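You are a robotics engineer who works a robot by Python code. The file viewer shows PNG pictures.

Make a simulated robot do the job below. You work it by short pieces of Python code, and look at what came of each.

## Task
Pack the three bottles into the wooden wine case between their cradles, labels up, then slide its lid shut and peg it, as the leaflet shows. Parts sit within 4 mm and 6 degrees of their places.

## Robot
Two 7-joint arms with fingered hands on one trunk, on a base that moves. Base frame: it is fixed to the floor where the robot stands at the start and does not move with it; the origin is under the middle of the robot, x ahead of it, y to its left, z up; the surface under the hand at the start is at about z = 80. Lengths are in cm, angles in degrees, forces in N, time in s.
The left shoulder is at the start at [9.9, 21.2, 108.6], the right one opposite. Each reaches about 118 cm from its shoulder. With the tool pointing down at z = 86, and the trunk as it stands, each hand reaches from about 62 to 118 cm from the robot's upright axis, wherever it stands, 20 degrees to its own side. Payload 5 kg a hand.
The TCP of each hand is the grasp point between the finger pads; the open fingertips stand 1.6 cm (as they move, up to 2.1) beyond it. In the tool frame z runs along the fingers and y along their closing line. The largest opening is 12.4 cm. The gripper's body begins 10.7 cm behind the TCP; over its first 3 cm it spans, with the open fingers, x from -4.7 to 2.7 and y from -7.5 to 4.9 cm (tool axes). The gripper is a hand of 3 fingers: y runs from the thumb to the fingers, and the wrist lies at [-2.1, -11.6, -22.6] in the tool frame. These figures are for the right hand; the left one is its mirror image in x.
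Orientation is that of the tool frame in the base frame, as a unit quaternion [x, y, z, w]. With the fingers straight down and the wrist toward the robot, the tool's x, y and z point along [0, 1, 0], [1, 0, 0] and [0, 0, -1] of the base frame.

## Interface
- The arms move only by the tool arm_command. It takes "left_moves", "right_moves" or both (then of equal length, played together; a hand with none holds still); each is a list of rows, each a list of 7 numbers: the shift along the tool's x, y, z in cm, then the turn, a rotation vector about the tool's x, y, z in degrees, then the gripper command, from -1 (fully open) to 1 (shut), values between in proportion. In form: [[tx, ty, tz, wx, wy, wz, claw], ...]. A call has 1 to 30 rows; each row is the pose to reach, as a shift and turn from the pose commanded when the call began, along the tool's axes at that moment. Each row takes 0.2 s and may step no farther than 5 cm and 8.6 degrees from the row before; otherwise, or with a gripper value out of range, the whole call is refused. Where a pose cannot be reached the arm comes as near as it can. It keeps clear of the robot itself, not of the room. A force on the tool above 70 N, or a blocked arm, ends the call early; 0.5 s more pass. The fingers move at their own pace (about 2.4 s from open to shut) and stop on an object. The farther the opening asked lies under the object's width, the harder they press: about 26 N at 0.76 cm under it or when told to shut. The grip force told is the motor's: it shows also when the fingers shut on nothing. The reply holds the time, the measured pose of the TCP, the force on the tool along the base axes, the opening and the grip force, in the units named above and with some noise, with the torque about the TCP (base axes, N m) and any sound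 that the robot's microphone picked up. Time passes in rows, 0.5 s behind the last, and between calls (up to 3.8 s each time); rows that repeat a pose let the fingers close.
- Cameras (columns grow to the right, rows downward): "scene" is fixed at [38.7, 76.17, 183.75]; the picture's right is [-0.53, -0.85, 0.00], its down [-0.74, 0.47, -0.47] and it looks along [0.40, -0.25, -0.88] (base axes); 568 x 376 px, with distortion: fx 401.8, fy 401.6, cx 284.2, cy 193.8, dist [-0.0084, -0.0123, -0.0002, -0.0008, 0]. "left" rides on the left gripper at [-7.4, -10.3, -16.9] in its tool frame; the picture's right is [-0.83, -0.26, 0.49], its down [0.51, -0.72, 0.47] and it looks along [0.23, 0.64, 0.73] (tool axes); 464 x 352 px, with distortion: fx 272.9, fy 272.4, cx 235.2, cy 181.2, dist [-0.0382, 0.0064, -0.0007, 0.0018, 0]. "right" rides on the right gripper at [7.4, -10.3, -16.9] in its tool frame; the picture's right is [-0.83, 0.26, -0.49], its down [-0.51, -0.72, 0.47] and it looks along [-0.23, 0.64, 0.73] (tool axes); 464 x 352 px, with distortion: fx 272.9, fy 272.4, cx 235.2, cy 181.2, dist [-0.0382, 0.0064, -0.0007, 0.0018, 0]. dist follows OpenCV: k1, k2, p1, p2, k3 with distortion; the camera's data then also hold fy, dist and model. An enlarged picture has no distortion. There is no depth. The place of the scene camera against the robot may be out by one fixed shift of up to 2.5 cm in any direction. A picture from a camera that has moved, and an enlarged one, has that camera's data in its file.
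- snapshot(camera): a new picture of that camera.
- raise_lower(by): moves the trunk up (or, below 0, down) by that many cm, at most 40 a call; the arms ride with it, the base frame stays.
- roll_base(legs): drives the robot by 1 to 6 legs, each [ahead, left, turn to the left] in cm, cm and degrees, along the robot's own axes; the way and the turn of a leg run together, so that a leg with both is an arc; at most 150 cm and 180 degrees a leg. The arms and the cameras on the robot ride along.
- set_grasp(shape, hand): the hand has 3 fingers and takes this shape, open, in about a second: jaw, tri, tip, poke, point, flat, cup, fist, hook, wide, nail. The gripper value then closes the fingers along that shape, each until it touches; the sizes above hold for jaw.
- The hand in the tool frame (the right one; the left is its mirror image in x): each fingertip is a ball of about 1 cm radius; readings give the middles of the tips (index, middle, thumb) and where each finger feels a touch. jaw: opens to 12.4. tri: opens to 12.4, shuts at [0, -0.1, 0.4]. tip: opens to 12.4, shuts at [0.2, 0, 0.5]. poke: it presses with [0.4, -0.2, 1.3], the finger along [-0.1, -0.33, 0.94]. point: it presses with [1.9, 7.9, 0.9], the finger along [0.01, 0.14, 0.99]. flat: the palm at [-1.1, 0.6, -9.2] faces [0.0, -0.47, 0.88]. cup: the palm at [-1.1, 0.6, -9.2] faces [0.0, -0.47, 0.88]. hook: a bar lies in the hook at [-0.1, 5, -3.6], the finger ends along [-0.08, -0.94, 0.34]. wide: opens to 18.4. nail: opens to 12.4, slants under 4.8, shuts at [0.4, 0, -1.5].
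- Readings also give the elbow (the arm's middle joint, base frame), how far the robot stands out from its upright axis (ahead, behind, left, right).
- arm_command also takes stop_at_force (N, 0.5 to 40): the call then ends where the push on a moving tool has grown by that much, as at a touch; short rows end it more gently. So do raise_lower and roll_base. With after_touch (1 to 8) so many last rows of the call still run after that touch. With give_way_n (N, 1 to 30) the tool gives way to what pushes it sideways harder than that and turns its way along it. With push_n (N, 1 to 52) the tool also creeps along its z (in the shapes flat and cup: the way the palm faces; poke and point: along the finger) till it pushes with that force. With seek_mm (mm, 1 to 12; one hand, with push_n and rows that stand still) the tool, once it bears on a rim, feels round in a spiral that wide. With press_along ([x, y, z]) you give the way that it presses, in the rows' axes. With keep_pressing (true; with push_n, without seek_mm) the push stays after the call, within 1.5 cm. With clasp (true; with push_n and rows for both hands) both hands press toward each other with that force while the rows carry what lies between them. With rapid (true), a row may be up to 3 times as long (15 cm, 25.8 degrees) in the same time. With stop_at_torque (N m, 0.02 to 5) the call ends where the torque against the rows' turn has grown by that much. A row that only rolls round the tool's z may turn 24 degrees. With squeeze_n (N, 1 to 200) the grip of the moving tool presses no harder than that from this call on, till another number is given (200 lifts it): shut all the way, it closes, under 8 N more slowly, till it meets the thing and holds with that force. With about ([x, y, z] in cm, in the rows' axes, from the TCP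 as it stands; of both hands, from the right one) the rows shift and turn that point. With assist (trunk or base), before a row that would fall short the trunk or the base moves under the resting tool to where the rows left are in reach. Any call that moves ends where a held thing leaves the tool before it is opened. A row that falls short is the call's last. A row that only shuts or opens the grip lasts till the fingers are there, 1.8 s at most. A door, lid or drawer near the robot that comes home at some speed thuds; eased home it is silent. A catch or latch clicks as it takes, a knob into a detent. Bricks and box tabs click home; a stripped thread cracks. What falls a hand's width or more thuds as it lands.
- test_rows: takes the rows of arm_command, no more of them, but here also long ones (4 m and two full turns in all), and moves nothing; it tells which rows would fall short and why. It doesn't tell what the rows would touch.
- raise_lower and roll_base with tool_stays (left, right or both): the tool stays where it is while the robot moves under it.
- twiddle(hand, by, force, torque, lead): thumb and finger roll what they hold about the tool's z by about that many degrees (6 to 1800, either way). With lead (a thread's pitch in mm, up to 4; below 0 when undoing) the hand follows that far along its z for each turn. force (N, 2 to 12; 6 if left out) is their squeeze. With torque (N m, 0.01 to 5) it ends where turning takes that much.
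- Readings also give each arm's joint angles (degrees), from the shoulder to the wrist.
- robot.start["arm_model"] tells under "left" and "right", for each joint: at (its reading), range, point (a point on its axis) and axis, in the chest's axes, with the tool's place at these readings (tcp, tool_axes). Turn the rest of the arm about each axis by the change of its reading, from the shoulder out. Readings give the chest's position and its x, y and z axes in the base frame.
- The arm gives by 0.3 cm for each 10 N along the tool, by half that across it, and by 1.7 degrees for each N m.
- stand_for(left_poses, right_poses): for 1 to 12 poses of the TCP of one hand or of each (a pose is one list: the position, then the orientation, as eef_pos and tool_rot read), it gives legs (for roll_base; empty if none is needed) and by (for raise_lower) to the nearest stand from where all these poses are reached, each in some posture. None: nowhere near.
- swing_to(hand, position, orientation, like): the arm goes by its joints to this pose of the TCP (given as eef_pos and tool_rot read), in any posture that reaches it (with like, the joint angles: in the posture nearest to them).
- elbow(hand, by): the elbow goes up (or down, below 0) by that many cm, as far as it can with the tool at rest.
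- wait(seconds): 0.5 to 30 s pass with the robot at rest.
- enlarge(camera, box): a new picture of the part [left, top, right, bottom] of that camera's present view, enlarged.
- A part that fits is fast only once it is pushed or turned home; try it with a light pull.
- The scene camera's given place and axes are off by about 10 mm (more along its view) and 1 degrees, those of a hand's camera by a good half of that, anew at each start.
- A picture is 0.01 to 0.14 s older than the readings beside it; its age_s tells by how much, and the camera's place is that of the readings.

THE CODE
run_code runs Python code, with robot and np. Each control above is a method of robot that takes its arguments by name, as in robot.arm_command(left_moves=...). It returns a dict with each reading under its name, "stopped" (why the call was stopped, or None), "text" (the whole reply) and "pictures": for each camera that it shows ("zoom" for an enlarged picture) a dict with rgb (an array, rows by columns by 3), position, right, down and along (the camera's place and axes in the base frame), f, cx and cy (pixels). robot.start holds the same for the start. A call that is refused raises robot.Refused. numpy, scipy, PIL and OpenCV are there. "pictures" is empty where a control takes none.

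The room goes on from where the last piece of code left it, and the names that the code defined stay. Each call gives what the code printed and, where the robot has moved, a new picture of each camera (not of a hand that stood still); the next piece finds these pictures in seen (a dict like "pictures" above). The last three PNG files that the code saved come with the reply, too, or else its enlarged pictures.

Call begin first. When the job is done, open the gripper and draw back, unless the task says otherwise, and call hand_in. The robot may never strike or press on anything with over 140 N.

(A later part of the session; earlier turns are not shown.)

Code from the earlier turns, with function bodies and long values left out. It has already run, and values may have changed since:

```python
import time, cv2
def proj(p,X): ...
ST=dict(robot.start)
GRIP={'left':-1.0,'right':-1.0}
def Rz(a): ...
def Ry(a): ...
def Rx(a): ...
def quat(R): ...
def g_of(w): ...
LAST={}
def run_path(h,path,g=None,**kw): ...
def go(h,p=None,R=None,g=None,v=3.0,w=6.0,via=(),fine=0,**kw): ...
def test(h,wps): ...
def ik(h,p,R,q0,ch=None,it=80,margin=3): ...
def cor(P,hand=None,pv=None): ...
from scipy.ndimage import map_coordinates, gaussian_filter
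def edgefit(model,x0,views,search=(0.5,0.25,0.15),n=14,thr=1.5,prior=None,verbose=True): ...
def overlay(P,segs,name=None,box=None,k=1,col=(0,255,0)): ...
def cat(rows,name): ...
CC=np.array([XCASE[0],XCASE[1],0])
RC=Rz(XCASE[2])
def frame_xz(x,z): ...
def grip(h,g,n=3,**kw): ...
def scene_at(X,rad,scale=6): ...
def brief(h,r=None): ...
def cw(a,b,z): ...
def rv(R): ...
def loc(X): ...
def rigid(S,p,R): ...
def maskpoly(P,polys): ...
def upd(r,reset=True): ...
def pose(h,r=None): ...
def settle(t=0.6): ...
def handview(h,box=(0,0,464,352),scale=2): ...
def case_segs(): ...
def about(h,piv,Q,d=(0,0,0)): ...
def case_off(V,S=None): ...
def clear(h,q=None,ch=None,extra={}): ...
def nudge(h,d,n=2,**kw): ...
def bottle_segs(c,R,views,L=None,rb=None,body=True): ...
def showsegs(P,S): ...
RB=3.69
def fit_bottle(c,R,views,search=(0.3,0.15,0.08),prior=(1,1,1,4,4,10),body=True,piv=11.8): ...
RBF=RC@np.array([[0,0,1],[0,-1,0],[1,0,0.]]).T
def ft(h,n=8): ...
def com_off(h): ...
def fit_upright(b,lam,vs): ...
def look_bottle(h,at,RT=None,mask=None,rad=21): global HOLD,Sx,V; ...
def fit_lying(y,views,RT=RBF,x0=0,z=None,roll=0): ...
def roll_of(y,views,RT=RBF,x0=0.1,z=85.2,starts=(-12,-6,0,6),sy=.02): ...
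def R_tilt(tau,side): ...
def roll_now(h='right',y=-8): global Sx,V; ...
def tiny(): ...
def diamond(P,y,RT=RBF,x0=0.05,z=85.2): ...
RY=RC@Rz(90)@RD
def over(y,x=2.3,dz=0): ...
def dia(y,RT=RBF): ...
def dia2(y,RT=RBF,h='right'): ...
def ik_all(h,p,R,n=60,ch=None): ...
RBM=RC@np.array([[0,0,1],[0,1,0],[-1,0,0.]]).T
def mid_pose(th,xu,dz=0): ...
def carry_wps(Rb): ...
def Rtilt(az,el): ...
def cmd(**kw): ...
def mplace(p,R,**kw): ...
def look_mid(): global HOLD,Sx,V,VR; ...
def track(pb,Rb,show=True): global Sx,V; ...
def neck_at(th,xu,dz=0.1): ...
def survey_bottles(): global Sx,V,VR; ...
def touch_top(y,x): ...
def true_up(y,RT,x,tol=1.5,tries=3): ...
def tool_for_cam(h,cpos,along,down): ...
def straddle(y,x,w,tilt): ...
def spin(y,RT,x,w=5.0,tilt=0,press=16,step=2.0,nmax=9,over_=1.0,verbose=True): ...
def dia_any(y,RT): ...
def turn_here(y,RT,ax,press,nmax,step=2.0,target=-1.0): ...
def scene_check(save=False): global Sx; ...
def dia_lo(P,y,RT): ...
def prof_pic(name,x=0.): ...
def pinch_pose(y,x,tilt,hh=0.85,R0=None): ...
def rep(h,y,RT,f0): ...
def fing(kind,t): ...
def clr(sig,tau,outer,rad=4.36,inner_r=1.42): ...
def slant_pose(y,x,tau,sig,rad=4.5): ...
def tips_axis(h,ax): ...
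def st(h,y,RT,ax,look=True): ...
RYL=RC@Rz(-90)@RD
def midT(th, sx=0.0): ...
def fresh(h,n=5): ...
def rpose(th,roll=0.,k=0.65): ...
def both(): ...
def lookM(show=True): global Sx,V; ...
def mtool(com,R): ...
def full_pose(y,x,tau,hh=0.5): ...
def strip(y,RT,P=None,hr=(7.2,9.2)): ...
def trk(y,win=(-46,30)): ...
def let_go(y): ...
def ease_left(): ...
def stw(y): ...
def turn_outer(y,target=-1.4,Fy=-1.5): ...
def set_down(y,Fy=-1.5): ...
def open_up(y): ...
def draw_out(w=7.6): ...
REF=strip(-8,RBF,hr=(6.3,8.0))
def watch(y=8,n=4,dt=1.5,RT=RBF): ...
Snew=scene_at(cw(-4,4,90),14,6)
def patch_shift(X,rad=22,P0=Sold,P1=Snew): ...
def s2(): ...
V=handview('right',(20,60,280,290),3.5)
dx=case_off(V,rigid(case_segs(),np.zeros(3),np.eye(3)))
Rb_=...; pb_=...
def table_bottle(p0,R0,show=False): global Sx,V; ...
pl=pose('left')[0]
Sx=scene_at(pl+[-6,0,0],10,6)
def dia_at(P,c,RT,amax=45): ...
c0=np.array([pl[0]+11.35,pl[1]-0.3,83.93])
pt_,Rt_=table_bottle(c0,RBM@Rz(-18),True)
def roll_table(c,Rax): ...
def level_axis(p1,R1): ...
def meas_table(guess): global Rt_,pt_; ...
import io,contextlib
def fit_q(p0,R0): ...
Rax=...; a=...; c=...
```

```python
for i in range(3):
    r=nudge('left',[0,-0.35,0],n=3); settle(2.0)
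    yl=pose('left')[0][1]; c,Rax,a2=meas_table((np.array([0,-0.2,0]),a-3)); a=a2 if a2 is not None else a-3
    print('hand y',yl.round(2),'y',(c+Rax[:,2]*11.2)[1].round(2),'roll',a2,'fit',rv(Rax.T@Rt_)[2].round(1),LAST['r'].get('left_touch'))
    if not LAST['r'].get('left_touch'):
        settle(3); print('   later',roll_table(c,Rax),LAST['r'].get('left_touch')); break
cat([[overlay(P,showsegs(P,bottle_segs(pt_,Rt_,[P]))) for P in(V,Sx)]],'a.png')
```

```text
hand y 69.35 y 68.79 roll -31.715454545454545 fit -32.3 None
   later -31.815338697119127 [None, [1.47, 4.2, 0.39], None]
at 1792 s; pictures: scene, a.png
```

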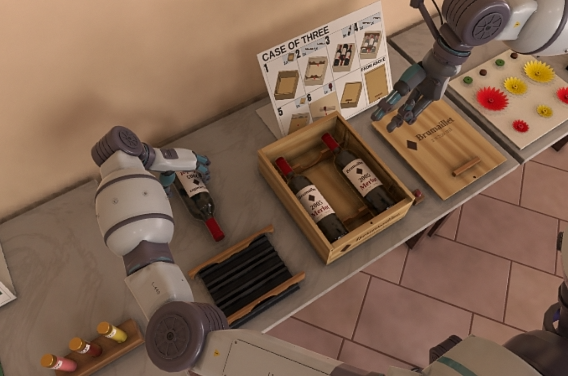

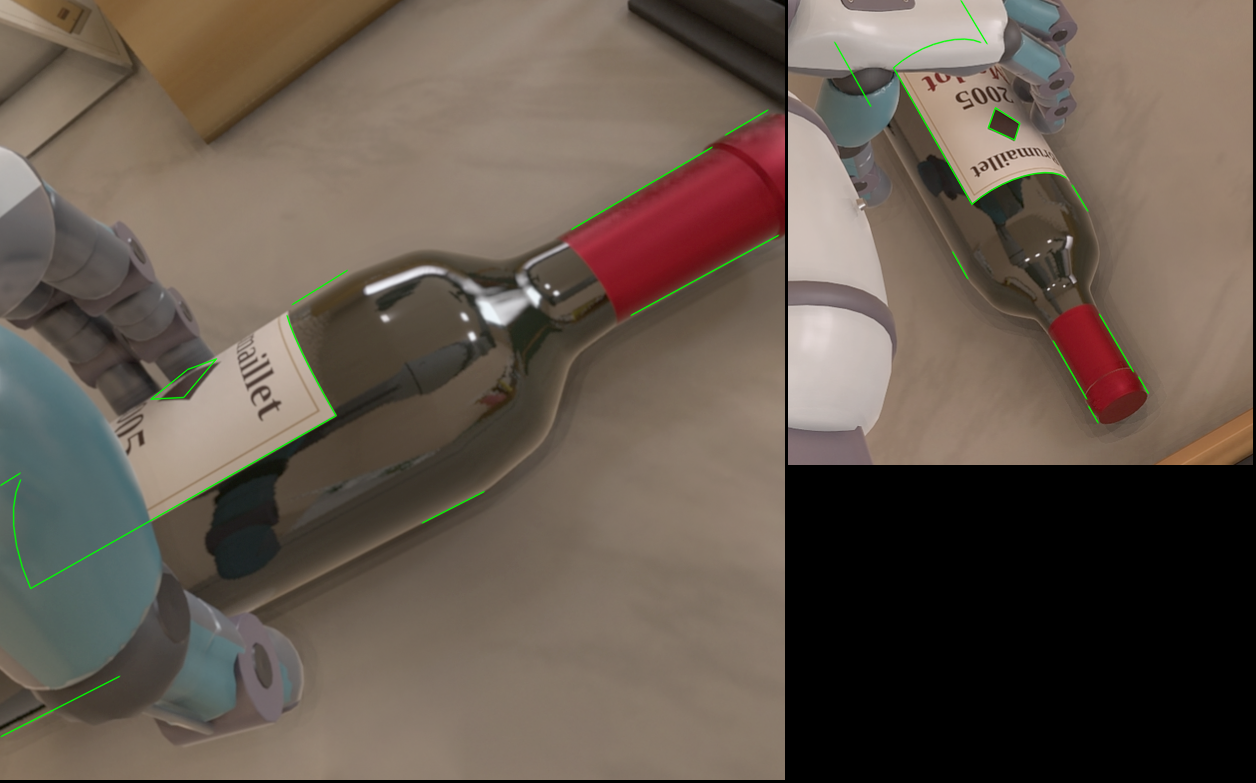

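```python
for i in range(4):
    r=nudge('left',[0,-0.3,0],n=3); settle(2.5)
    yl=pose('left')[0][1]; c,Rax,a2=meas_table((np.array([0,-0.15,0]),a-2)); a=a2 if a2 is not None else a-3
    tc=[settle(0.5).get('left_touch') for k in range(3)]
    print('hand y',yl.round(2),'y',(c+Rax[:,2]*11.2)[1].round(2),'roll',a2,'fit',rv(Rax.T@Rt_)[2].round(1),tc, roll_table(c,Rax))
    if not any(tc): break
tiny()
```

```text
hand y 69.1 y 68.6 roll -36.2717209422062 fit -37.2 [None, None, None] -36.11357500964134
at 1797 s; pictures: scene, a.png
```

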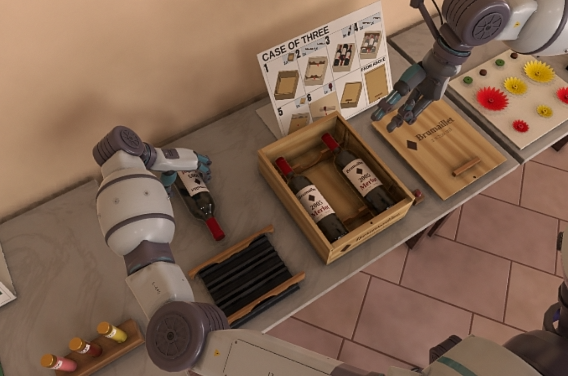

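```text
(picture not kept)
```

```python
TB=(c.copy(),Rax.copy(),a)
r=nudge('left',[0,-0.3,0],n=2); r=grip('left',g_of(9.5),3); r=nudge('left',[0,0,16],n=12); assert not r['stopped']
RPIN=RC@Ry(14)@Rx(-8)@RC.T@RYL
r=go('left',cw(4,12,103),RPIN,g=1.0,v=3,squeeze_n=200); assert not r['stopped']; r=grip('left',1.0,6); print(brief('left'),r['left_fingertips'],clear('left'))
print('table bottle',roll_table(TB[0],TB[1]))
def lowest_tip(h):
    p,R=pose(h); T=np.array([p+R@np.array(t) for t in ST[h+'_fingertips']]); return T
print([loc(t) for t in lowest_tip('left')])
p,R,ax=full_pose(-8,-6.6,46,0.55); up=-R[:,2]
pH=cw(-10,-6,115); q,ok=ik('right',pH,R,[137,18,-84,99,106,-104,-8]); print(ok,q.round(0))
r=go('right',cw(-10,-14,116),pose('right')[1],v=3)
r=go('left',cw(6,30,106),RPIN,v=3); assert not r['stopped']
r=upd(robot.swing_to(hand='right',position=list(map(float,pH)),orientation=list(map(float,quat(R))),like=list(map(float,q)))); assert not r['stopped']; print(brief('right'))
print(dia(8),dia(-8)); tiny()
```

```text
left p=[ 84.77  47.55 102.94] z=[-0.24 -0.14 -0.96] y=[ 0.04 -0.99  0.13] F=[0.09, -0.1, 0.01] T=[0.03, -0.02, -0.01] open=0.02 gf=26.2 q=[101.5, 45.5, -56.9, 92.5, 117.0, -84.6, -37.8] touch=None stop=None [[-0.82, 0.86, 0.48], [1.67, 0.26, 0.32], [0.05, -0.35, 0.24]] {}
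table bottle None
[array([  2.98,  11.24, 102.79]), array([  5.42,  11.85, 102.26]), array([  3.85,  12.47, 102.65])]
True [ 138.   26.  -84.  109.  108. -106.   -6.]
right p=[ 71.11  29.26 115.06] z=[ 0.01 -0.72 -0.69] y=[-0.    0.69 -0.72] F=[0.5, 0.0, 0.0] T=[0.02, 0.0, 0.01] open=7.57 gf=0.0 q=[139.0, 26.5, -85.1, 109.0, 108.5, -105.7, -6.5] touch=None stop=None
(np.float64(-3.78), np.float64(-0.03), 7667) (np.float64(-8.97), np.float64(-0.17), 7567)
at 1818 s; pictures: scene, right, left, a.png
```

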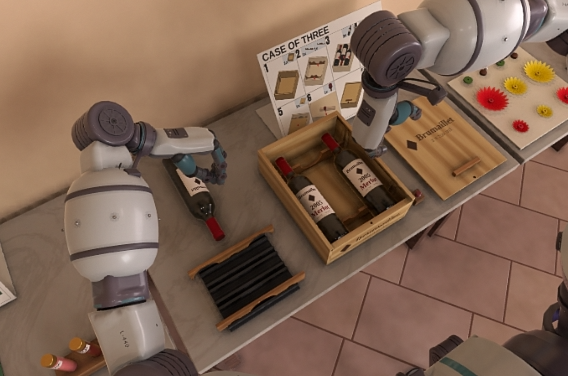

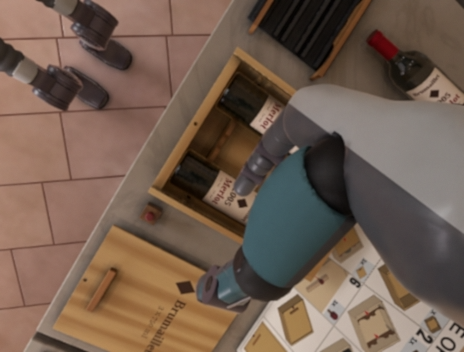

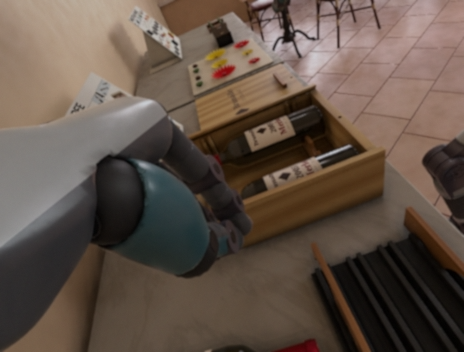

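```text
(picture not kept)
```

```python
fresh('right',2)
r=go('right',p+up*5,R,g=g_of(7.4),via=[(p+up*7+[0,0,7],R),(p+up*7,R)],v=2.5,w=6); assert not r['stopped']
f0,t0=ft('right',3); fresh('right',3)
r=go('right',p,R,v=0.5,stop_at_force=3); print(brief('right')); fresh('right',3); print(tips_axis('right',ax),dia(8),trk(-8))
tipM=RPIN@np.array([1.67,0.26,0.32]); pPIN=cw(3.0,7.9,88.89+0.85)-tipM
print(test('left',[(pPIN+[1,4,10],RPIN),(pPIN,RPIN)]))
fresh('left',2); r=go('left',pPIN+[0,0,1.2],RPIN,via=[(pPIN+[1,4,10],RPIN)],v=2); print(brief('left')); assert not r['stopped']
fL,tL=ft('left',3); fresh('left',3)
r=go('left',pPIN+[0,0,0.25],RPIN,v=0.25,stop_at_force=3)
for i in range(9):
    r=nudge('left',[0,0,-0.09]); F=np.array(r['left_mean force'])-fL; print(F.round(1),np.round(dia(8),2),r.get('left_touch'))
    if F[2]>4: break
print(trk(-8)); tiny()
```

```text
right p=[74.35 27.97 85.89] z=[ 0.01 -0.72 -0.7 ] y=[-0.01  0.7  -0.72] F=[-0.7, 0.3, -0.1] T=[0.0, -0.03, 0.01] open=7.52 gf=0.0 q=[122.7, 27.5, -102.3, 110.2, 86.2, -87.4, -7.6] touch=None stop=None
[(128.9, 4.7), (-37.4, 4.91)] (np.float64(-4.11), np.float64(-0.03), 7593) (-9.05, 0.02, 0.97)
every row is in reach
left fingertips at the last pose, as now bent (base frame): [[81.4, 42.6, 90.2], [83.9, 43.2, 89.7], [82.5, 43.4, 90.2]]
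left p=[82.69 43.7  91.48] z=[-0.24 -0.14 -0.96] y=[ 0.05 -0.99  0.14] F=[-0.9, 0.2, 0.5] T=[-0.02, 0.03, -0.01] open=0.02 gf=26.1 q=[93.6, 45.1, -60.8, 96.1, 111.9, -75.6, -40.2] touch=None stop=None
[-0.2  0.1 -0.8] [  -4.11   -0.03 7645.  ] None
[-0.  -1.1  1.6] [  -4.26   -0.03 7653.  ] None
[ 1.  -1.5  4.2] [  -4.44   -0.04 7654.  ] None
(-9.05, 0.02, 0.97)
at 1845 s; pictures: scene, right, left, a.png
```

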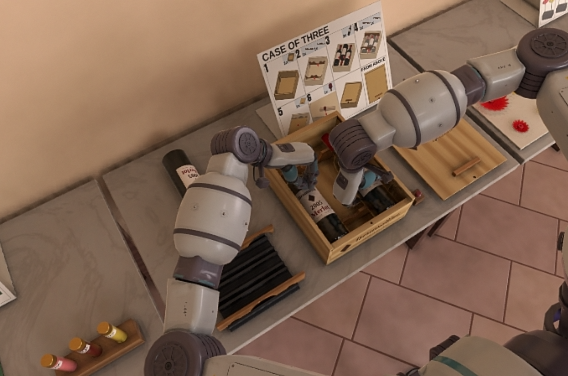

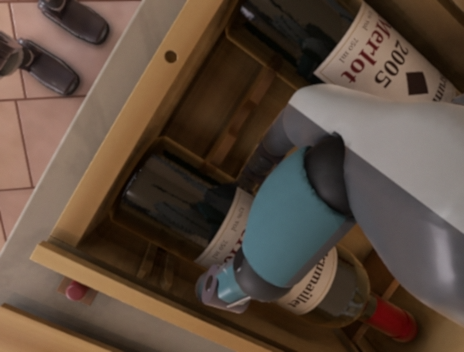

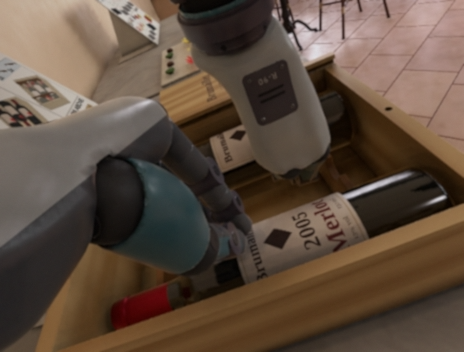

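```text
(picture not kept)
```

```python
def sL():
    r=LAST['r']; F=np.array(r.get('left_mean force',r['left_force']))-fL; d=dia(8); print('   LEFT F',F.round(1),'roll',float(d[0]),int(d[2])); return F,float(d[0])
for i in range(8):
    r=nudge('left',[0,-0.08,0]); FL_,aL=sL()
    if FL_[1]>1.6 or aL>1.0: break
r=grip('right',g_of(6.9),3,squeeze_n=18); r=grip('right',g_of(5.0),7,squeeze_n=18); F,a=stw(-8); settle(0.5); sL()
r=nudge('right',[0,0,0.25],n=3); F,a=stw(-8); settle(0.5); sL()
tiny()
```

```text
LEFT F [ 0.6 -1.   3.4] roll -4.33 7648
   LEFT F [ 0.6 -0.6  3.4] roll -4.32 7640
   LEFT F [ 0.2 -1.   3.3] roll -4.31 7649
   LEFT F [ 1.3 -0.7  3.1] roll -4.32 7641
   LEFT F [-0.1 -0.6  1.8] roll -4.27 7631
   LEFT F [0.7 0.2 1.2] roll -4.27 7622
   LEFT F [ 0.2 -0.8  1.6] roll -4.35 7617
   LEFT F [-0.  -0.4 -0. ] roll -4.27 7629
F [0.3 0.8 0.1] T [0.02, -0.03, -0.03] roll [-8.3   0.02  0.95] [(128.8, 4.27), (-36.0, 4.17)] 18.0 [[3.69, 0.61], None, [-3.35, 0.47]]
   LEFT F [-0.2 -0.6  0.7] roll -4.25 7628
F [ 1.5 -0.3 -6.5] T [0.03, -0.04, -0.06] roll [-8.55  0.    0.95] [(127.7, 4.25), (-35.3, 4.3)] 17.7 [[3.75, 0.62], None, [-3.26, 0.46]]
   LEFT F [-0.3 -0.6  0.9] roll -4.41 7609
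at 1868 s; pictures: scene, right, left, a.png
```

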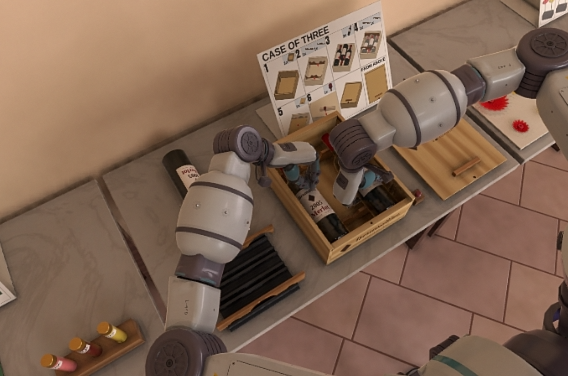

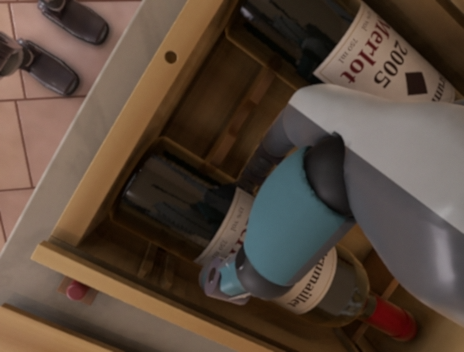

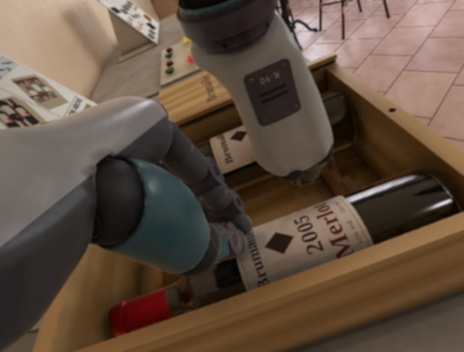

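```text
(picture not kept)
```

```python
r=nudge('left',[0,1,10],n=6); assert not r['stopped']; settle(0.5); F,a=stw(-8)
p,R=about('right',ax+[0,0,0.05],RC@Rx(0.85*(-1.0-a))@RC.T); r=go('right',p,R,w=1.2); settle(0.5); F,a=stw(-8)
for i in range(3):
    if abs(a+0.8)<0.5: break
    p,R=about('right',ax+[0,0,0.05],RC@Rx(np.clip(0.85*(-0.8-a),-2.5,2.5))@RC.T); r=go('right',p+[0,np.clip(F[1]*0.012,-.04,.04),np.clip((F[2]+6)*0.01,-.04,.04)],R,w=0.8); settle(0.5); F,a=stw(-8)
for i in range(4):
    if F[2]>-3: break
    r=nudge('right',[0,np.clip(F[1]*0.012,-.03,.03),np.clip(F[2]*0.012,-.1,-.04)]); F,a=stw(-8)
upd(robot.set_grasp(shape='tip',hand='left')); GRIP['left']=-1
def neck_pose(y,x,tau,hh=0.1):
    R=R_tilt(tau,np.sign(y)); axn=cw(x-0.08,y-0.15,85.05); return axn-R[:,2]*(hh+0.42),R,axn
pN,RN,axn=neck_pose(8,12.45,22)
print(test('left',[(pN-RN[:,2]*12,RN),(pN,RN),neck_pose(8,12.45,33)[:2]]))
fresh('left',2); r=go('left',pN-RN[:,2]*7,RN,g=g_of(3.8),via=[(pN-RN[:,2]*7+[0,2,7],RN)],v=2.5); print(brief('left'),clear('left'),r['left_fingertips']); assert not r['stopped']
settle(0.5); stw(-8); print(dia(8))
V=handview('left',(0,0,464,352),2); V['mask']=False; Sx=scene_at(cw(6,4,90),14,6)
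cat([[overlay(V,rigid(case_segs(),CC+[-.08,-.05,0],RC)),Sx['rgb']]],'a.png')
```

```text
F [ 0.8 -0.5 -6.1] T [0.01, -0.03, 0.02] roll [-9.05 -0.02  0.94] [(127.9, 4.27), (-34.5, 4.22)] 18.1 [[3.84, 0.59], None, [-3.2, 0.5]]
F [-1.   0.2 -6.4] T [0.0, 0.02, 0.03] roll [-0.8   0.    0.91] [(122.4, 4.15), (-41.4, 4.28)] 18.2 [[3.82, 0.56], None, [-3.28, 0.57]]
F [-0.4 -0.9 -4.3] T [-0.02, -0.02, 0.0] roll [-2.05  0.    0.91] [(122.3, 4.17), (-41.0, 4.26)] 18.4 [[3.86, 0.64], None, [-3.29, 0.55]]
F [-1.  -0.7 -2.5] T [0.04, 0.03, 0.02] roll [-1.8   0.04  0.9 ] [(122.3, 4.2), (-41.4, 4.35)] 17.6 [[3.71, 0.63], None, [-3.27, 0.62]]
every row is in reach
left fingertips at the last pose, as now bent (base frame): [[93.4, 37.2, 81.5], [94.6, 40.4, 90.6], [93.2, 49.2, 89.2]]
left p=[93.24 40.54 92.17] z=[-0.    0.37 -0.93] y=[ 0.01 -0.93 -0.37] F=[-0.6, -0.1, 0.5] T=[-0.01, 0.03, -0.01] open=3.72 gf=0.1 q=[109.5, 29.7, -74.2, 84.5, 88.1, -86.6, -36.2] touch=None stop=None {'leaflet': (8.3, 'wrist')} [[-0.04, 2.93, 0.4], [1.25, -0.41, -5.73], [0.03, -3.02, 0.5]]
F [ 0.3 -0.2 -2.6] T [0.04, 0.01, 0.0] roll [-0.8   0.04  0.9 ] [(121.0, 4.19), (-40.2, 4.39)] 17.8 [[3.68, 0.58], None, [-3.29, 0.64]]
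(np.float64(-8.54), np.float64(-0.04), 7657)
at 1889 s; pictures: scene, right, left, a.png
```

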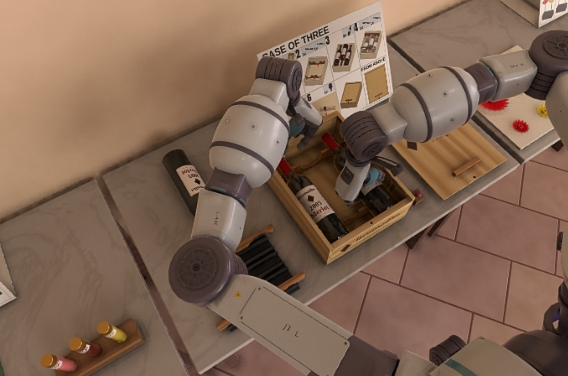

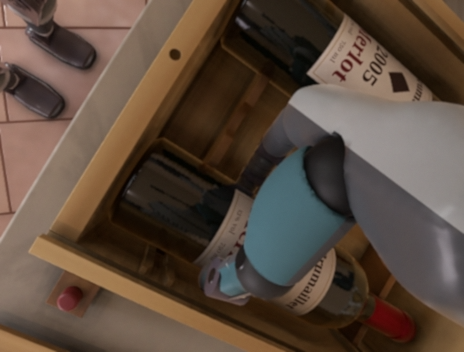

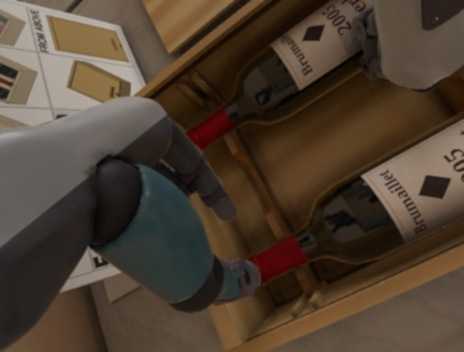

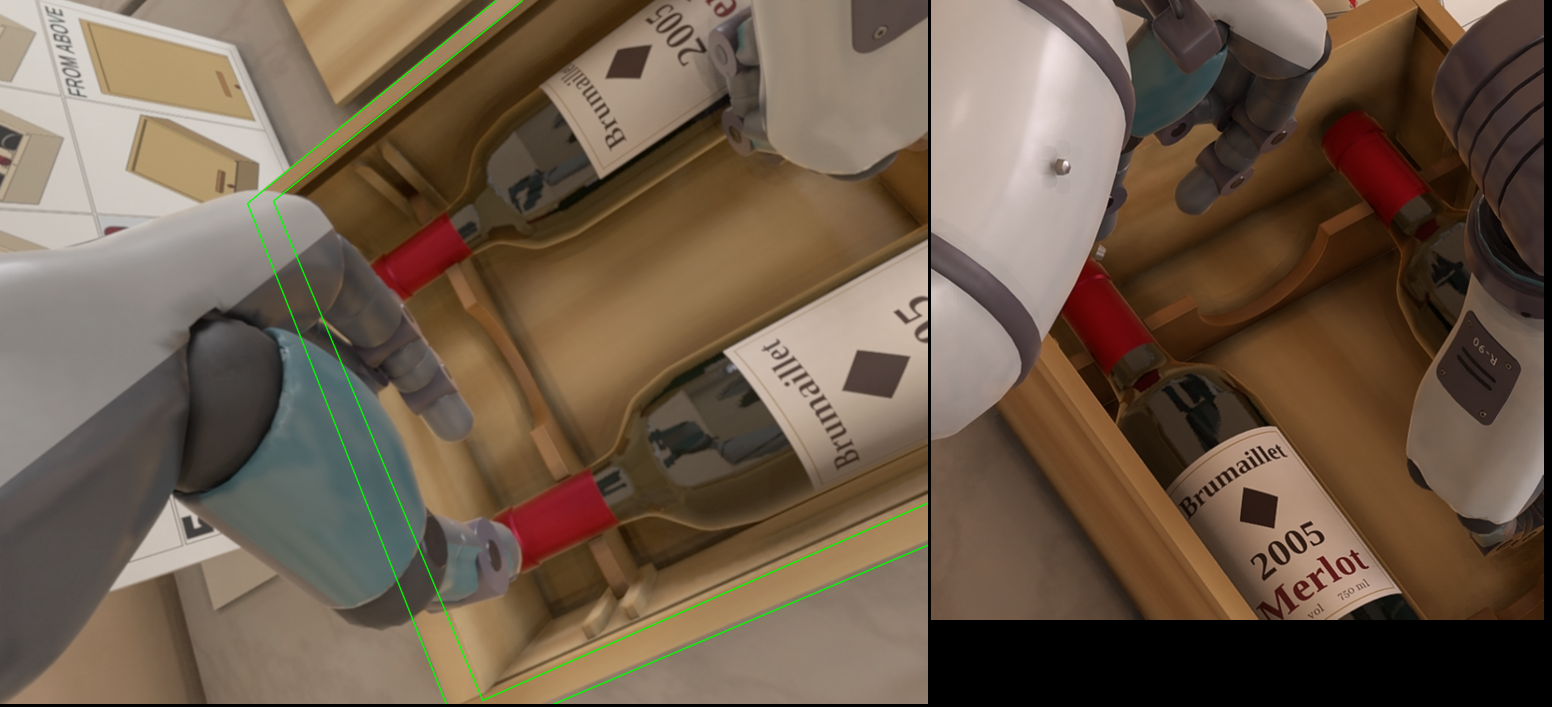

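```python
pN,RN,axn=neck_pose(8,12.4,21)
fL,tL=ft('left',2); fresh('left',3)
r=go('left',pN,RN,v=0.5,stop_at_force=3); print(brief('left')); assert not r['stopped']
print(tips_axis('left',axn))
r=grip('left',g_of(2.9),3,squeeze_n=200); r=grip('left',g_of(0.5),7); print(brief('left'),r['left_fingertips']); 
def sL():
    r=LAST['r']; F=np.array(r.get('left_mean force',r['left_force']))-fL; d=dia(8); print('LEFT F',F.round(1),'T',r['left_ft_torque'],'roll',float(d[0]),float(d[1]),int(d[2]),tips_axis('left',axn),r['left_grip_force'],'| right',np.round(trk(-8),2)); return F,float(d[0])
FL_,aL=sL()
for i in range(8):
    d=np.clip((-1.0-aL),-2,2)
    if abs(d)<0.4: break
    p,R=about('left',axn,RC@Rx(d)@RC.T); p=p+[0,np.clip(FL_[1]*0.012,-.04,.04),np.clip((FL_[2]+2)*0.012,-.05,.05)]
    r=run_path('left',[(p,R)]*3); FL_,aL=sL(); assert not r['stopped']
tiny()
```

```text
left p=[93.28 43.14 85.53] z=[-0.01  0.36 -0.93] y=[ 0.01 -0.93 -0.36] F=[-0.9, -1.0, -0.6] T=[0.01, -0.02, 0.02] open=3.72 gf=0.1 q=[105.2, 31.9, -75.4, 84.0, 86.2, -82.5, -39.7] touch=None stop=None
[(-109.0, 2.93), (68.5, 3.03)]
left p=[93.29 43.16 85.54] z=[-0.01  0.36 -0.93] y=[ 0.01 -0.93 -0.36] F=[1.64, 0.06, 0.74] T=[0.06, -0.07, 0.09] open=2.58 gf=25.6 q=[105.2, 31.9, -75.4, 84.0, 86.1, -82.5, -39.5] touch=[[-0.28, 1.52, 0.45], None, [-0.13, -1.36, 0.37]] stop=None [[-0.35, 2.03, 0.56], [1.21, -0.27, -7.05], [-0.1, -2.08, 0.29]]
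LEFT F [1.5 0.1 0.8] T [0.06, -0.07, 0.09] roll -8.63 -0.08 7687 [(-112.7, 2.0), (62.8, 2.12)] 25.6 | right [1.45 0.1  0.86]
LEFT F [1.9 0.1 0.2] T [-0.05, -0.04, 0.06] roll -8.21 -0.11 7687 [(-113.5, 2.0), (60.3, 2.22)] 25.9 | right [1.45 0.1  0.85]
LEFT F [ 0.6 -1.6  0. ] T [-0.07, -0.05, 0.08] roll -5.06 -0.12 7670 [(-115.2, 2.0), (59.1, 2.14)] 26.3 | right [1.45 0.1  0.86]
LEFT F [-0.3  1.   0.2] T [-0.14, -0.05, 0.05] roll -3.52 -0.12 7684 [(-114.0, 2.11), (55.8, 2.24)] 25.8 | right [1.45 0.1  0.85]
LEFT F [1.  0.  1.4] T [-0.15, -0.03, 0.06] roll -2.48 -0.14 7677 [(-113.8, 2.05), (54.6, 2.25)] 25.9 | right [1.7  0.08 0.86]
LEFT F [ 0.6 -0.1 -0.1] T [-0.07, 0.03, -0.06] roll -1.24 -0.13 7700 [(-115.6, 1.97), (52.3, 2.25)] 26.3 | right [1.7  0.08 0.85]
at 1905 s; pictures: scene, left, a.png
```

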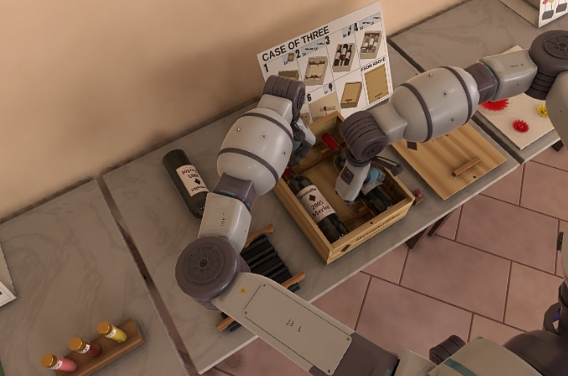

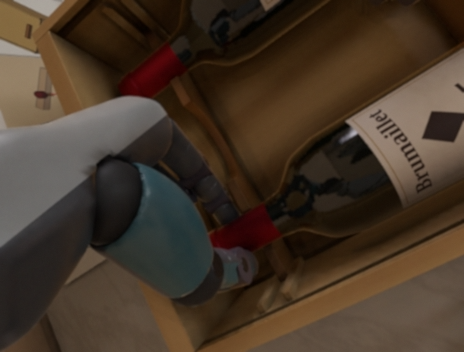

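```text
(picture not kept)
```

```python
for i in range(5):
    d=np.clip((1.5-aL)*0.9,-1.5,1.5)
    if abs(d)<0.3: break
    p,R=about('left',axn,RC@Rx(d)@RC.T); p=p+[0,np.clip(FL_[1]*0.012,-.04,.04),np.clip((FL_[2]+1)*0.012,-.05,.05)]
    r=run_path('left',[(p,R)]*3); FL_,aL=sL(); assert not r['stopped']
for w in(2.6,3.0,3.5): r=grip('left',g_of(w),4); FL_,aL=sL()
for i in range(2): settle(1.5); sL()
stw(-8); tiny()
```

```text
LEFT F [-0.5 -0.7  0.3] T [-0.1, 0.06, -0.03] roll -0.44 -0.13 7689 [(-120.0, 1.95), (50.5, 2.26)] 26.0 | right [1.7  0.1  0.85]
LEFT F [-1.3 -1.  -0.1] T [-0.13, 0.01, -0.08] roll 1.14 -0.08 7709 [(-121.4, 1.94), (50.4, 2.23)] 25.2 | right [1.95 0.08 0.84]
LEFT F [-0.4 -0.7  0.3] T [-0.05, 0.07, 0.0] roll 2.09 -0.07 7712 [(-122.2, 1.96), (50.3, 2.21)] 25.9 | right [2.2  0.08 0.84]
LEFT F [ 0.4 -0.7  0.2] T [-0.02, -0.01, 0.01] roll 2.47 -0.1 7709 [(-121.7, 2.07), (47.4, 2.28)] 26.7 | right [2.45 0.1  0.84]
LEFT F [-1.1 -0.1 -0.3] T [0.0, 0.01, -0.03] roll 1.9 -0.08 7706 [(-119.8, 2.05), (47.3, 2.19)] 26.1 | right [2.45 0.12 0.84]
LEFT F [-0.5  0.  -1.7] T [0.0, 0.0, 0.02] roll 1.45 -0.06 7676 [(-120.0, 2.26), (48.0, 2.43)] 3.0 | right [2.45 0.1  0.84]
LEFT F [-0.3  0.1 -0.3] T [0.0, 0.02, -0.02] roll 0.55 -0.06 7672 [(-116.4, 2.27), (47.3, 2.46)] 0.1 | right [2.45 0.08 0.84]
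LEFT F [-0.1  0.2  0.1] T [-0.01, 0.06, 0.0] roll -0.71 -0.06 7634 [(-116.7, 2.52), (49.7, 2.95)] 0.1 | right [2.7  0.08 0.84]
LEFT F [-0.   0.2 -0. ] T [-0.02, -0.02, -0.01] roll -0.79 -0.06 7621 [(-116.7, 2.52), (49.7, 2.95)] 0.0 | right [2.7  0.08 0.83]
LEFT F [-0.2 -0.  -0.1] T [0.01, 0.0, -0.01] roll -0.86 -0.07 7631 [(-116.7, 2.52), (49.7, 2.95)] 0.0 | right [2.95 0.08 0.83]
F [-0.   0.2 -1.3] T [0.01, 0.04, 0.01] roll [2.95 0.08 0.83] [(120.4, 3.96), (-41.3, 4.42)] 18.1 [[3.59, 0.62], None, [-3.37, 0.75]]
at 1920 s; pictures: scene, left, a.png
```

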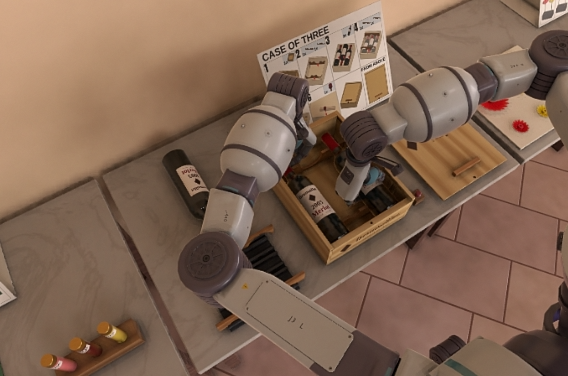

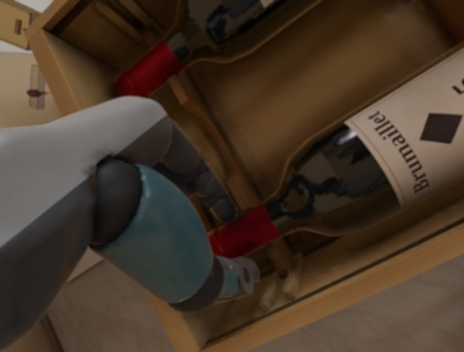

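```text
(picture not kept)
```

```python
r=grip('left',g_of(0.5),8); FL_,aL=sL()
for i in range(5):
    d=np.clip((3.0-aL)*0.85,-1.5,1.5)
    if abs(d)<0.35: break
    p,R=about('left',axn,RC@Rx(d)@RC.T); p=p+[0,np.clip(FL_[1]*0.012,-.04,.04),np.clip((FL_[2]+0.5)*0.012,-.05,.05)]
    r=run_path('left',[(p,R)]*3); FL_,aL=sL(); assert not r['stopped']
settle(0.5); F,a=stw(-8)
for w in(6.3,6.7,7.1): grip('right',g_of(w),4); F,a=stw(-8)
settle(1.0); F,a=stw(-8); sL()
tiny()
```

```text
LEFT F [-0.2 -0.5  0.1] T [-0.01, -0.04, 0.04] roll -1.07 -0.07 7658 [(-115.9, 1.97), (47.2, 2.24)] 26.1 | right [3.45 0.08 0.82]
LEFT F [ 0.5 -0.1  0.2] T [0.02, -0.04, 0.08] roll 1.41 -0.1 7747 [(-116.8, 1.94), (45.4, 2.27)] 25.8 | right [3.7  0.08 0.81]
LEFT F [ 0.4 -0.8  0.1] T [-0.06, 0.0, 0.03] roll 2.57 -0.11 7753 [(-118.6, 1.96), (44.5, 2.25)] 25.8 | right [3.95 0.08 0.82]
LEFT F [-0.2 -0.3  0.2] T [-0.03, -0.02, 0.01] roll 2.8 -0.09 7750 [(-118.9, 1.98), (44.5, 2.23)] 26.0 | right [3.95 0.08 0.81]
F [-0.1  0.2 -0.3] T [0.01, 0.02, 0.01] roll [3.95 0.08 0.81] [(121.2, 4.01), (-42.0, 4.35)] 18.2 [[3.62, 0.6], None, [-3.32, 0.73]]
F [0.  0.7 0.7] T [0.01, -0.02, -0.01] roll [4.2  0.08 0.82] [(122.2, 4.18), (-41.9, 4.36)] 4.5 [[3.64, 0.63], None, [-3.3, 0.68]]
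F [0.  0.5 0.7] T [-0.03, -0.01, 0.02] roll [4.7  0.08 0.83] [(122.1, 4.39), (-41.6, 4.52)] 0.1 [[3.61, 0.64], None, [-3.23, 0.67]]
F [ 0.1  0.5 -0.1] T [-0.01, 0.0, -0.02] roll [4.7  0.08 0.84] [(121.7, 4.39), (-41.7, 4.62)] 0.2 []
F [ 0.1  0.1 -0.2] T [0.0, -0.01, 0.03] roll [4.45 0.08 0.84] [(121.7, 4.39), (-41.7, 4.62)] 0.0 []
LEFT F [-0.8 -2.2  0.4] T [-0.03, -0.01, -0.02] roll 2.61 -0.07 7720 [(-120.0, 1.92), (45.3, 2.28)] 25.9 | right [4.45 0.08 0.83]
at 1940 s; pictures: scene, right, left, a.png
```

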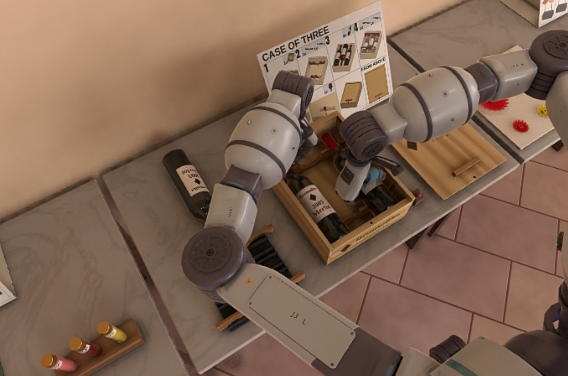

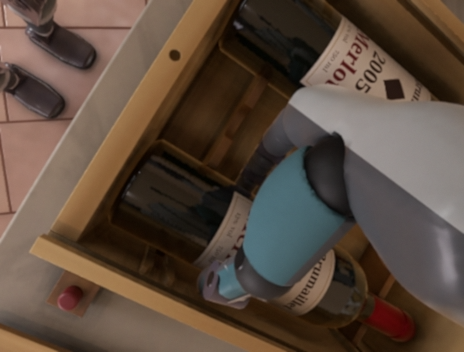

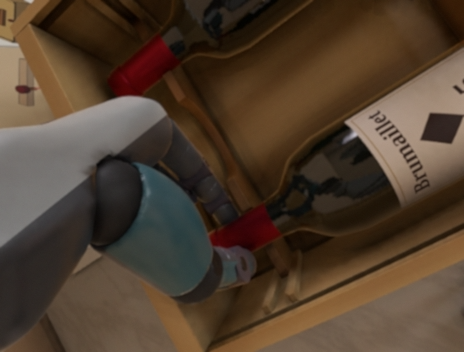

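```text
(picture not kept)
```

```python
r=grip('right',g_of(7.4),3)
for i in range(3): settle(2.0); FL_,aL=sL()
for d in(-1.5,-1.5,1.5,1.5):
    p,R=about('left',axn,RC@Rx(d)@RC.T); r=run_path('left',[(p,R)]*4); FL_,aL=sL()
for i in range(2): settle(2.0); FL_,aL=sL()
print(LAST['r'].get('right_touch')); tiny()
```

```text
LEFT F [-0.7 -2.8  0.3] T [0.01, 0.0, 0.03] roll 2.93 -0.07 7744 [(-119.6, 1.92), (44.4, 2.21)] 25.8 | right [6.45 0.1  0.82]
LEFT F [-0.3 -2.7  0.7] T [-0.03, -0.01, -0.01] roll 3.53 -0.08 7779 [(-119.6, 1.92), (44.4, 2.21)] 26.2 | right [7.45 0.1  0.8 ]
LEFT F [-0.6 -2.8  0.4] T [-0.01, -0.02, 0.05] roll 3.93 -0.07 7787 [(-119.6, 1.92), (44.4, 2.21)] 26.4 | right [9.95 0.12 0.75]
LEFT F [ 0.7 -1.6  0.6] T [-0.02, -0.02, 0.0] roll 1.79 -0.1 7743 [(-118.9, 1.89), (46.3, 2.23)] 25.8 | right [11.45  0.1   0.74]
LEFT F [-0.7 -0.9  1.3] T [0.07, -0.02, 0.01] roll -0.21 -0.1 7694 [(-117.0, 1.94), (46.5, 2.28)] 25.8 | right [-3.55  0.1   0.72]
LEFT F [ 0.4 -0.6  0.2] T [-0.02, -0.02, 0.02] roll 1.45 -0.13 7751 [(-118.3, 1.93), (45.3, 2.29)] 25.5 | right [13.2   0.1   0.72]
LEFT F [-1.1 -0.8  0.3] T [-0.05, 0.01, 0.01] roll 3.91 -0.1 7807 [(-119.3, 1.92), (43.0, 2.3)] 26.4 | right [-3.05  0.1   0.72]
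LEFT F [-0.4 -1.   0.2] T [-0.02, -0.03, 0.03] roll 4.14 -0.09 7817 [(-119.3, 1.92), (43.0, 2.3)] 26.4 | right [-2.8   0.1   0.72]
LEFT F [-0.2 -0.9  0. ] T [-0.01, -0.02, 0.03] roll 4.19 -0.09 7808 [(-119.3, 1.92), (43.0, 2.3)] 26.2 | right [-2.55  0.1   0.72]
[None, None, [0.55, -5.33, 1.62]]
at 1967 s; pictures: scene, right, a.png
```

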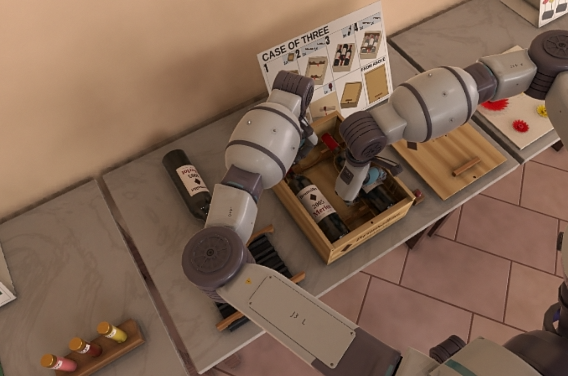

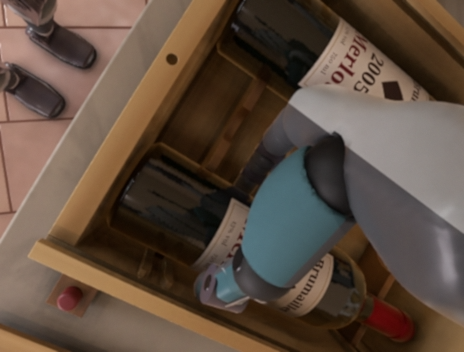

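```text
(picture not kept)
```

```python
S1_=strip(-8,RBF,hr=(6.3,8.0))
def dia_left(y=-8):
    P=cor(robot.snapshot(camera='left')['pictures']['left'],'left'); uv=proj(P,cw(-2,y,89))[0]; print(uv)
V=handview('left',(232,0,464,176),3.5); Sx=scene_at(cw(-4,-4,90),14,6)
cat([[V['rgb'],Sx['rgb']],[REF,S1_]],'a.png')
def edge_roll(y=-8):
    S=strip(y,RBF,hr=(6.9,7.6))[...,1].astype(float).mean(0); g=np.gradient(gaussian_filter(S,1.5)); i=g[:140].argmax(); return round(i/4-70+59.0,2)
print(edge_roll(), np.gradient(gaussian_filter(REF[30:65,:,1].astype(float).mean(0),1.5))[:140].argmax()/4-70)
```

```text
13.0 -67.25
at 1968 s; pictures: a.png
```

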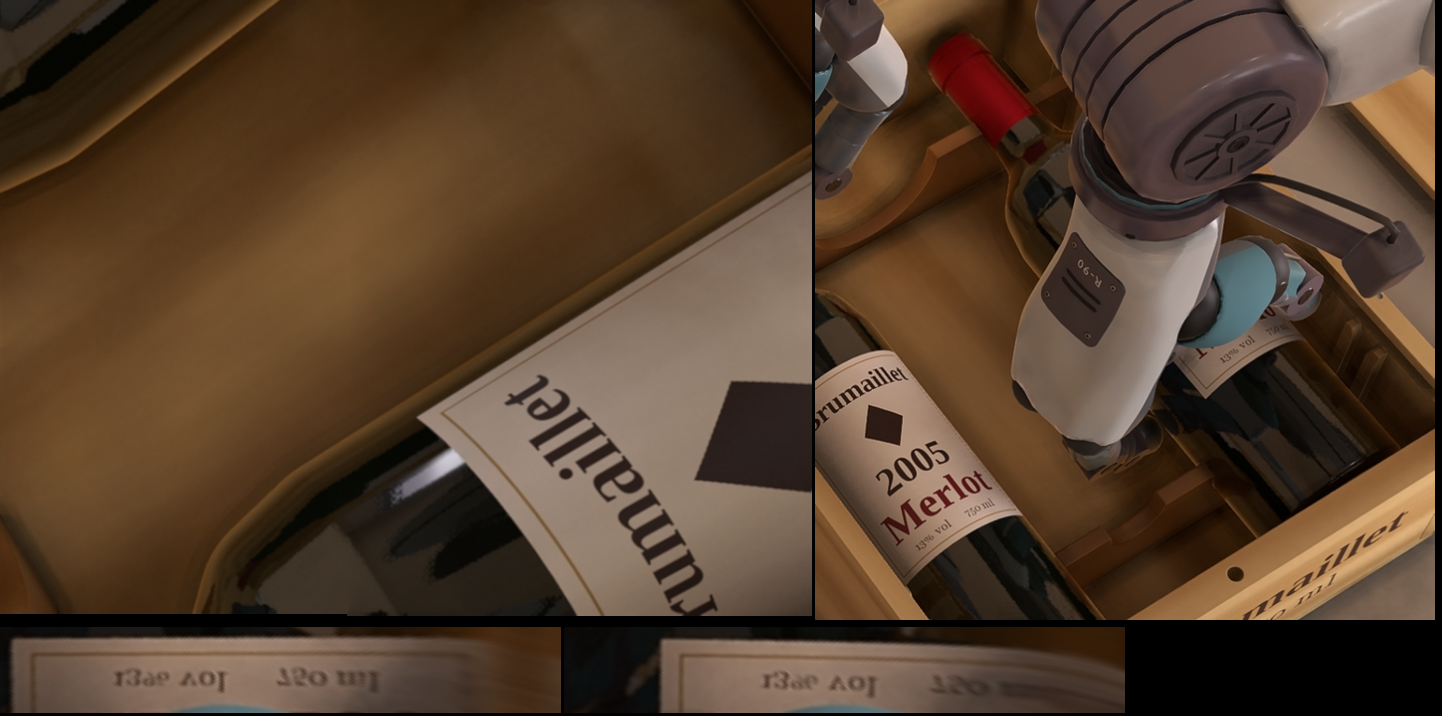

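```python
S3=scene_at(cw(-4,4,90),14,6)
for n,X in dict(near_cradle=cw(-10.4,-1.6,85.4),near_cradle2=cw(-10.4,1.6,85.4),near3=cw(-10.4,-3.9,85.4),far_cradle=cw(10.4,4,85.5),far2=cw(10.4,-3.7,85.5),hole=cw(-16.3,0,90),neck=cw(9.6,8,86.4)).items():
    try: print(n,patch_shift(X,16,Snew,S3))
    except Exception as e: print(n,e)
cat([[Snew['rgb'],S3['rgb']]],'a.png')
```

```text
near_cradle (array([ 0.04, -0.14]), 0.99)
near_cradle2 (array([ 0.  , -0.15]), 0.97)
near3 (array([ 0.07, -0.22]), 0.99)
far_cradle (array([-0.3 ,  0.99]), 0.31)
far2 (array([-0.04,  0.03]), 0.99)
hole (array([-0.02, -0.17]), 1.0)
neck (array([-0.74, -0.3 ]), 0.29)
at 1968 s; pictures: a.png
```

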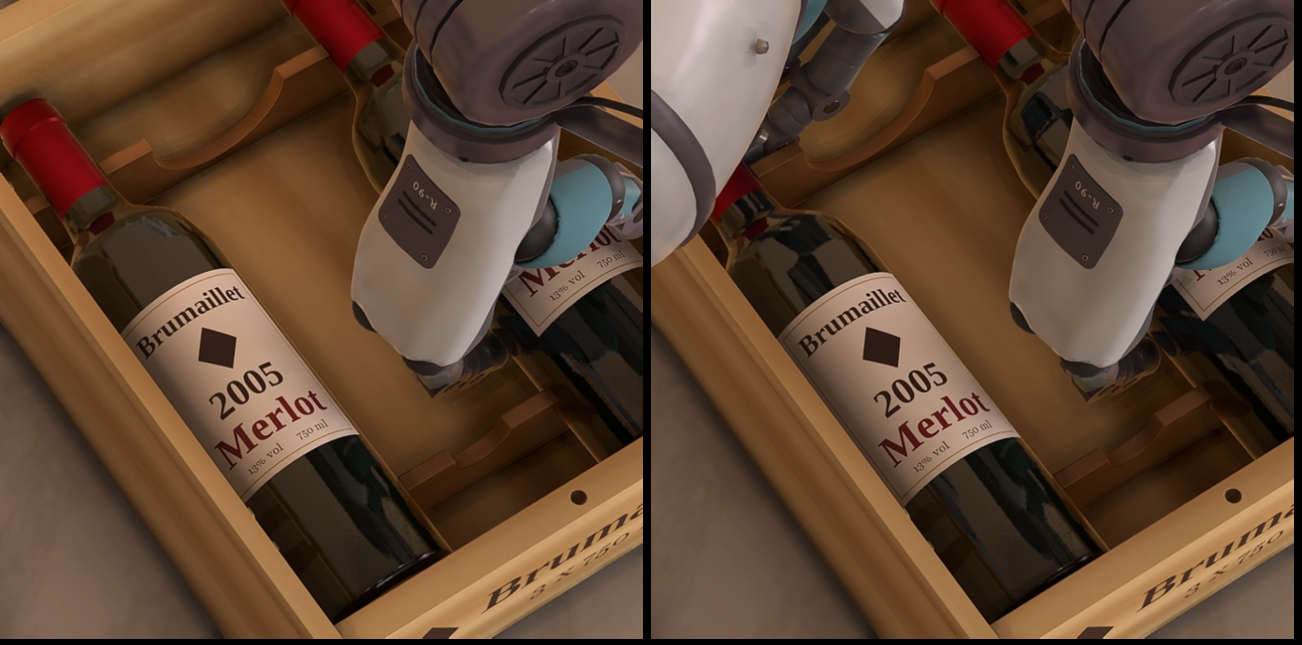

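```python
CC0,RC0=CC.copy(),RC.copy()
def refit_case(update=True):
    global CC,RC,RBF,RBM,RY,RYL
    S=scene_at(cw(0,0,88),21,6)
    d=edgefit(lambda x:rigid(case_segs(),CC+[x[0],x[1],0],RC@Rz(x[2])),np.zeros(3),[S],search=(0.4,0.2,0.1),n=30,verbose=False)
    if update:
        CC=CC+[d[0],d[1],0]; Q=Rz(d[2]); RC=Q@RC; RBF=Q@RBF; RBM=Q@RBM; RY=Q@RY; RYL=Q@RYL
    print('case step',d.round(3),'now',CC.round(2),rv(RC)[2].round(2)); return S
S=refit_case(); print(dia(8),edge_roll()); cat([[overlay(S,rigid(case_segs(),CC,RC))]],'a.png')
```

```text
case step [-0.11 -0.13  0.19] now [80.89 35.23  0.  ] 0.68
(np.float64(0.88), np.float64(-0.17), 7621) 10.75
at 1968 s; pictures: a.png
```

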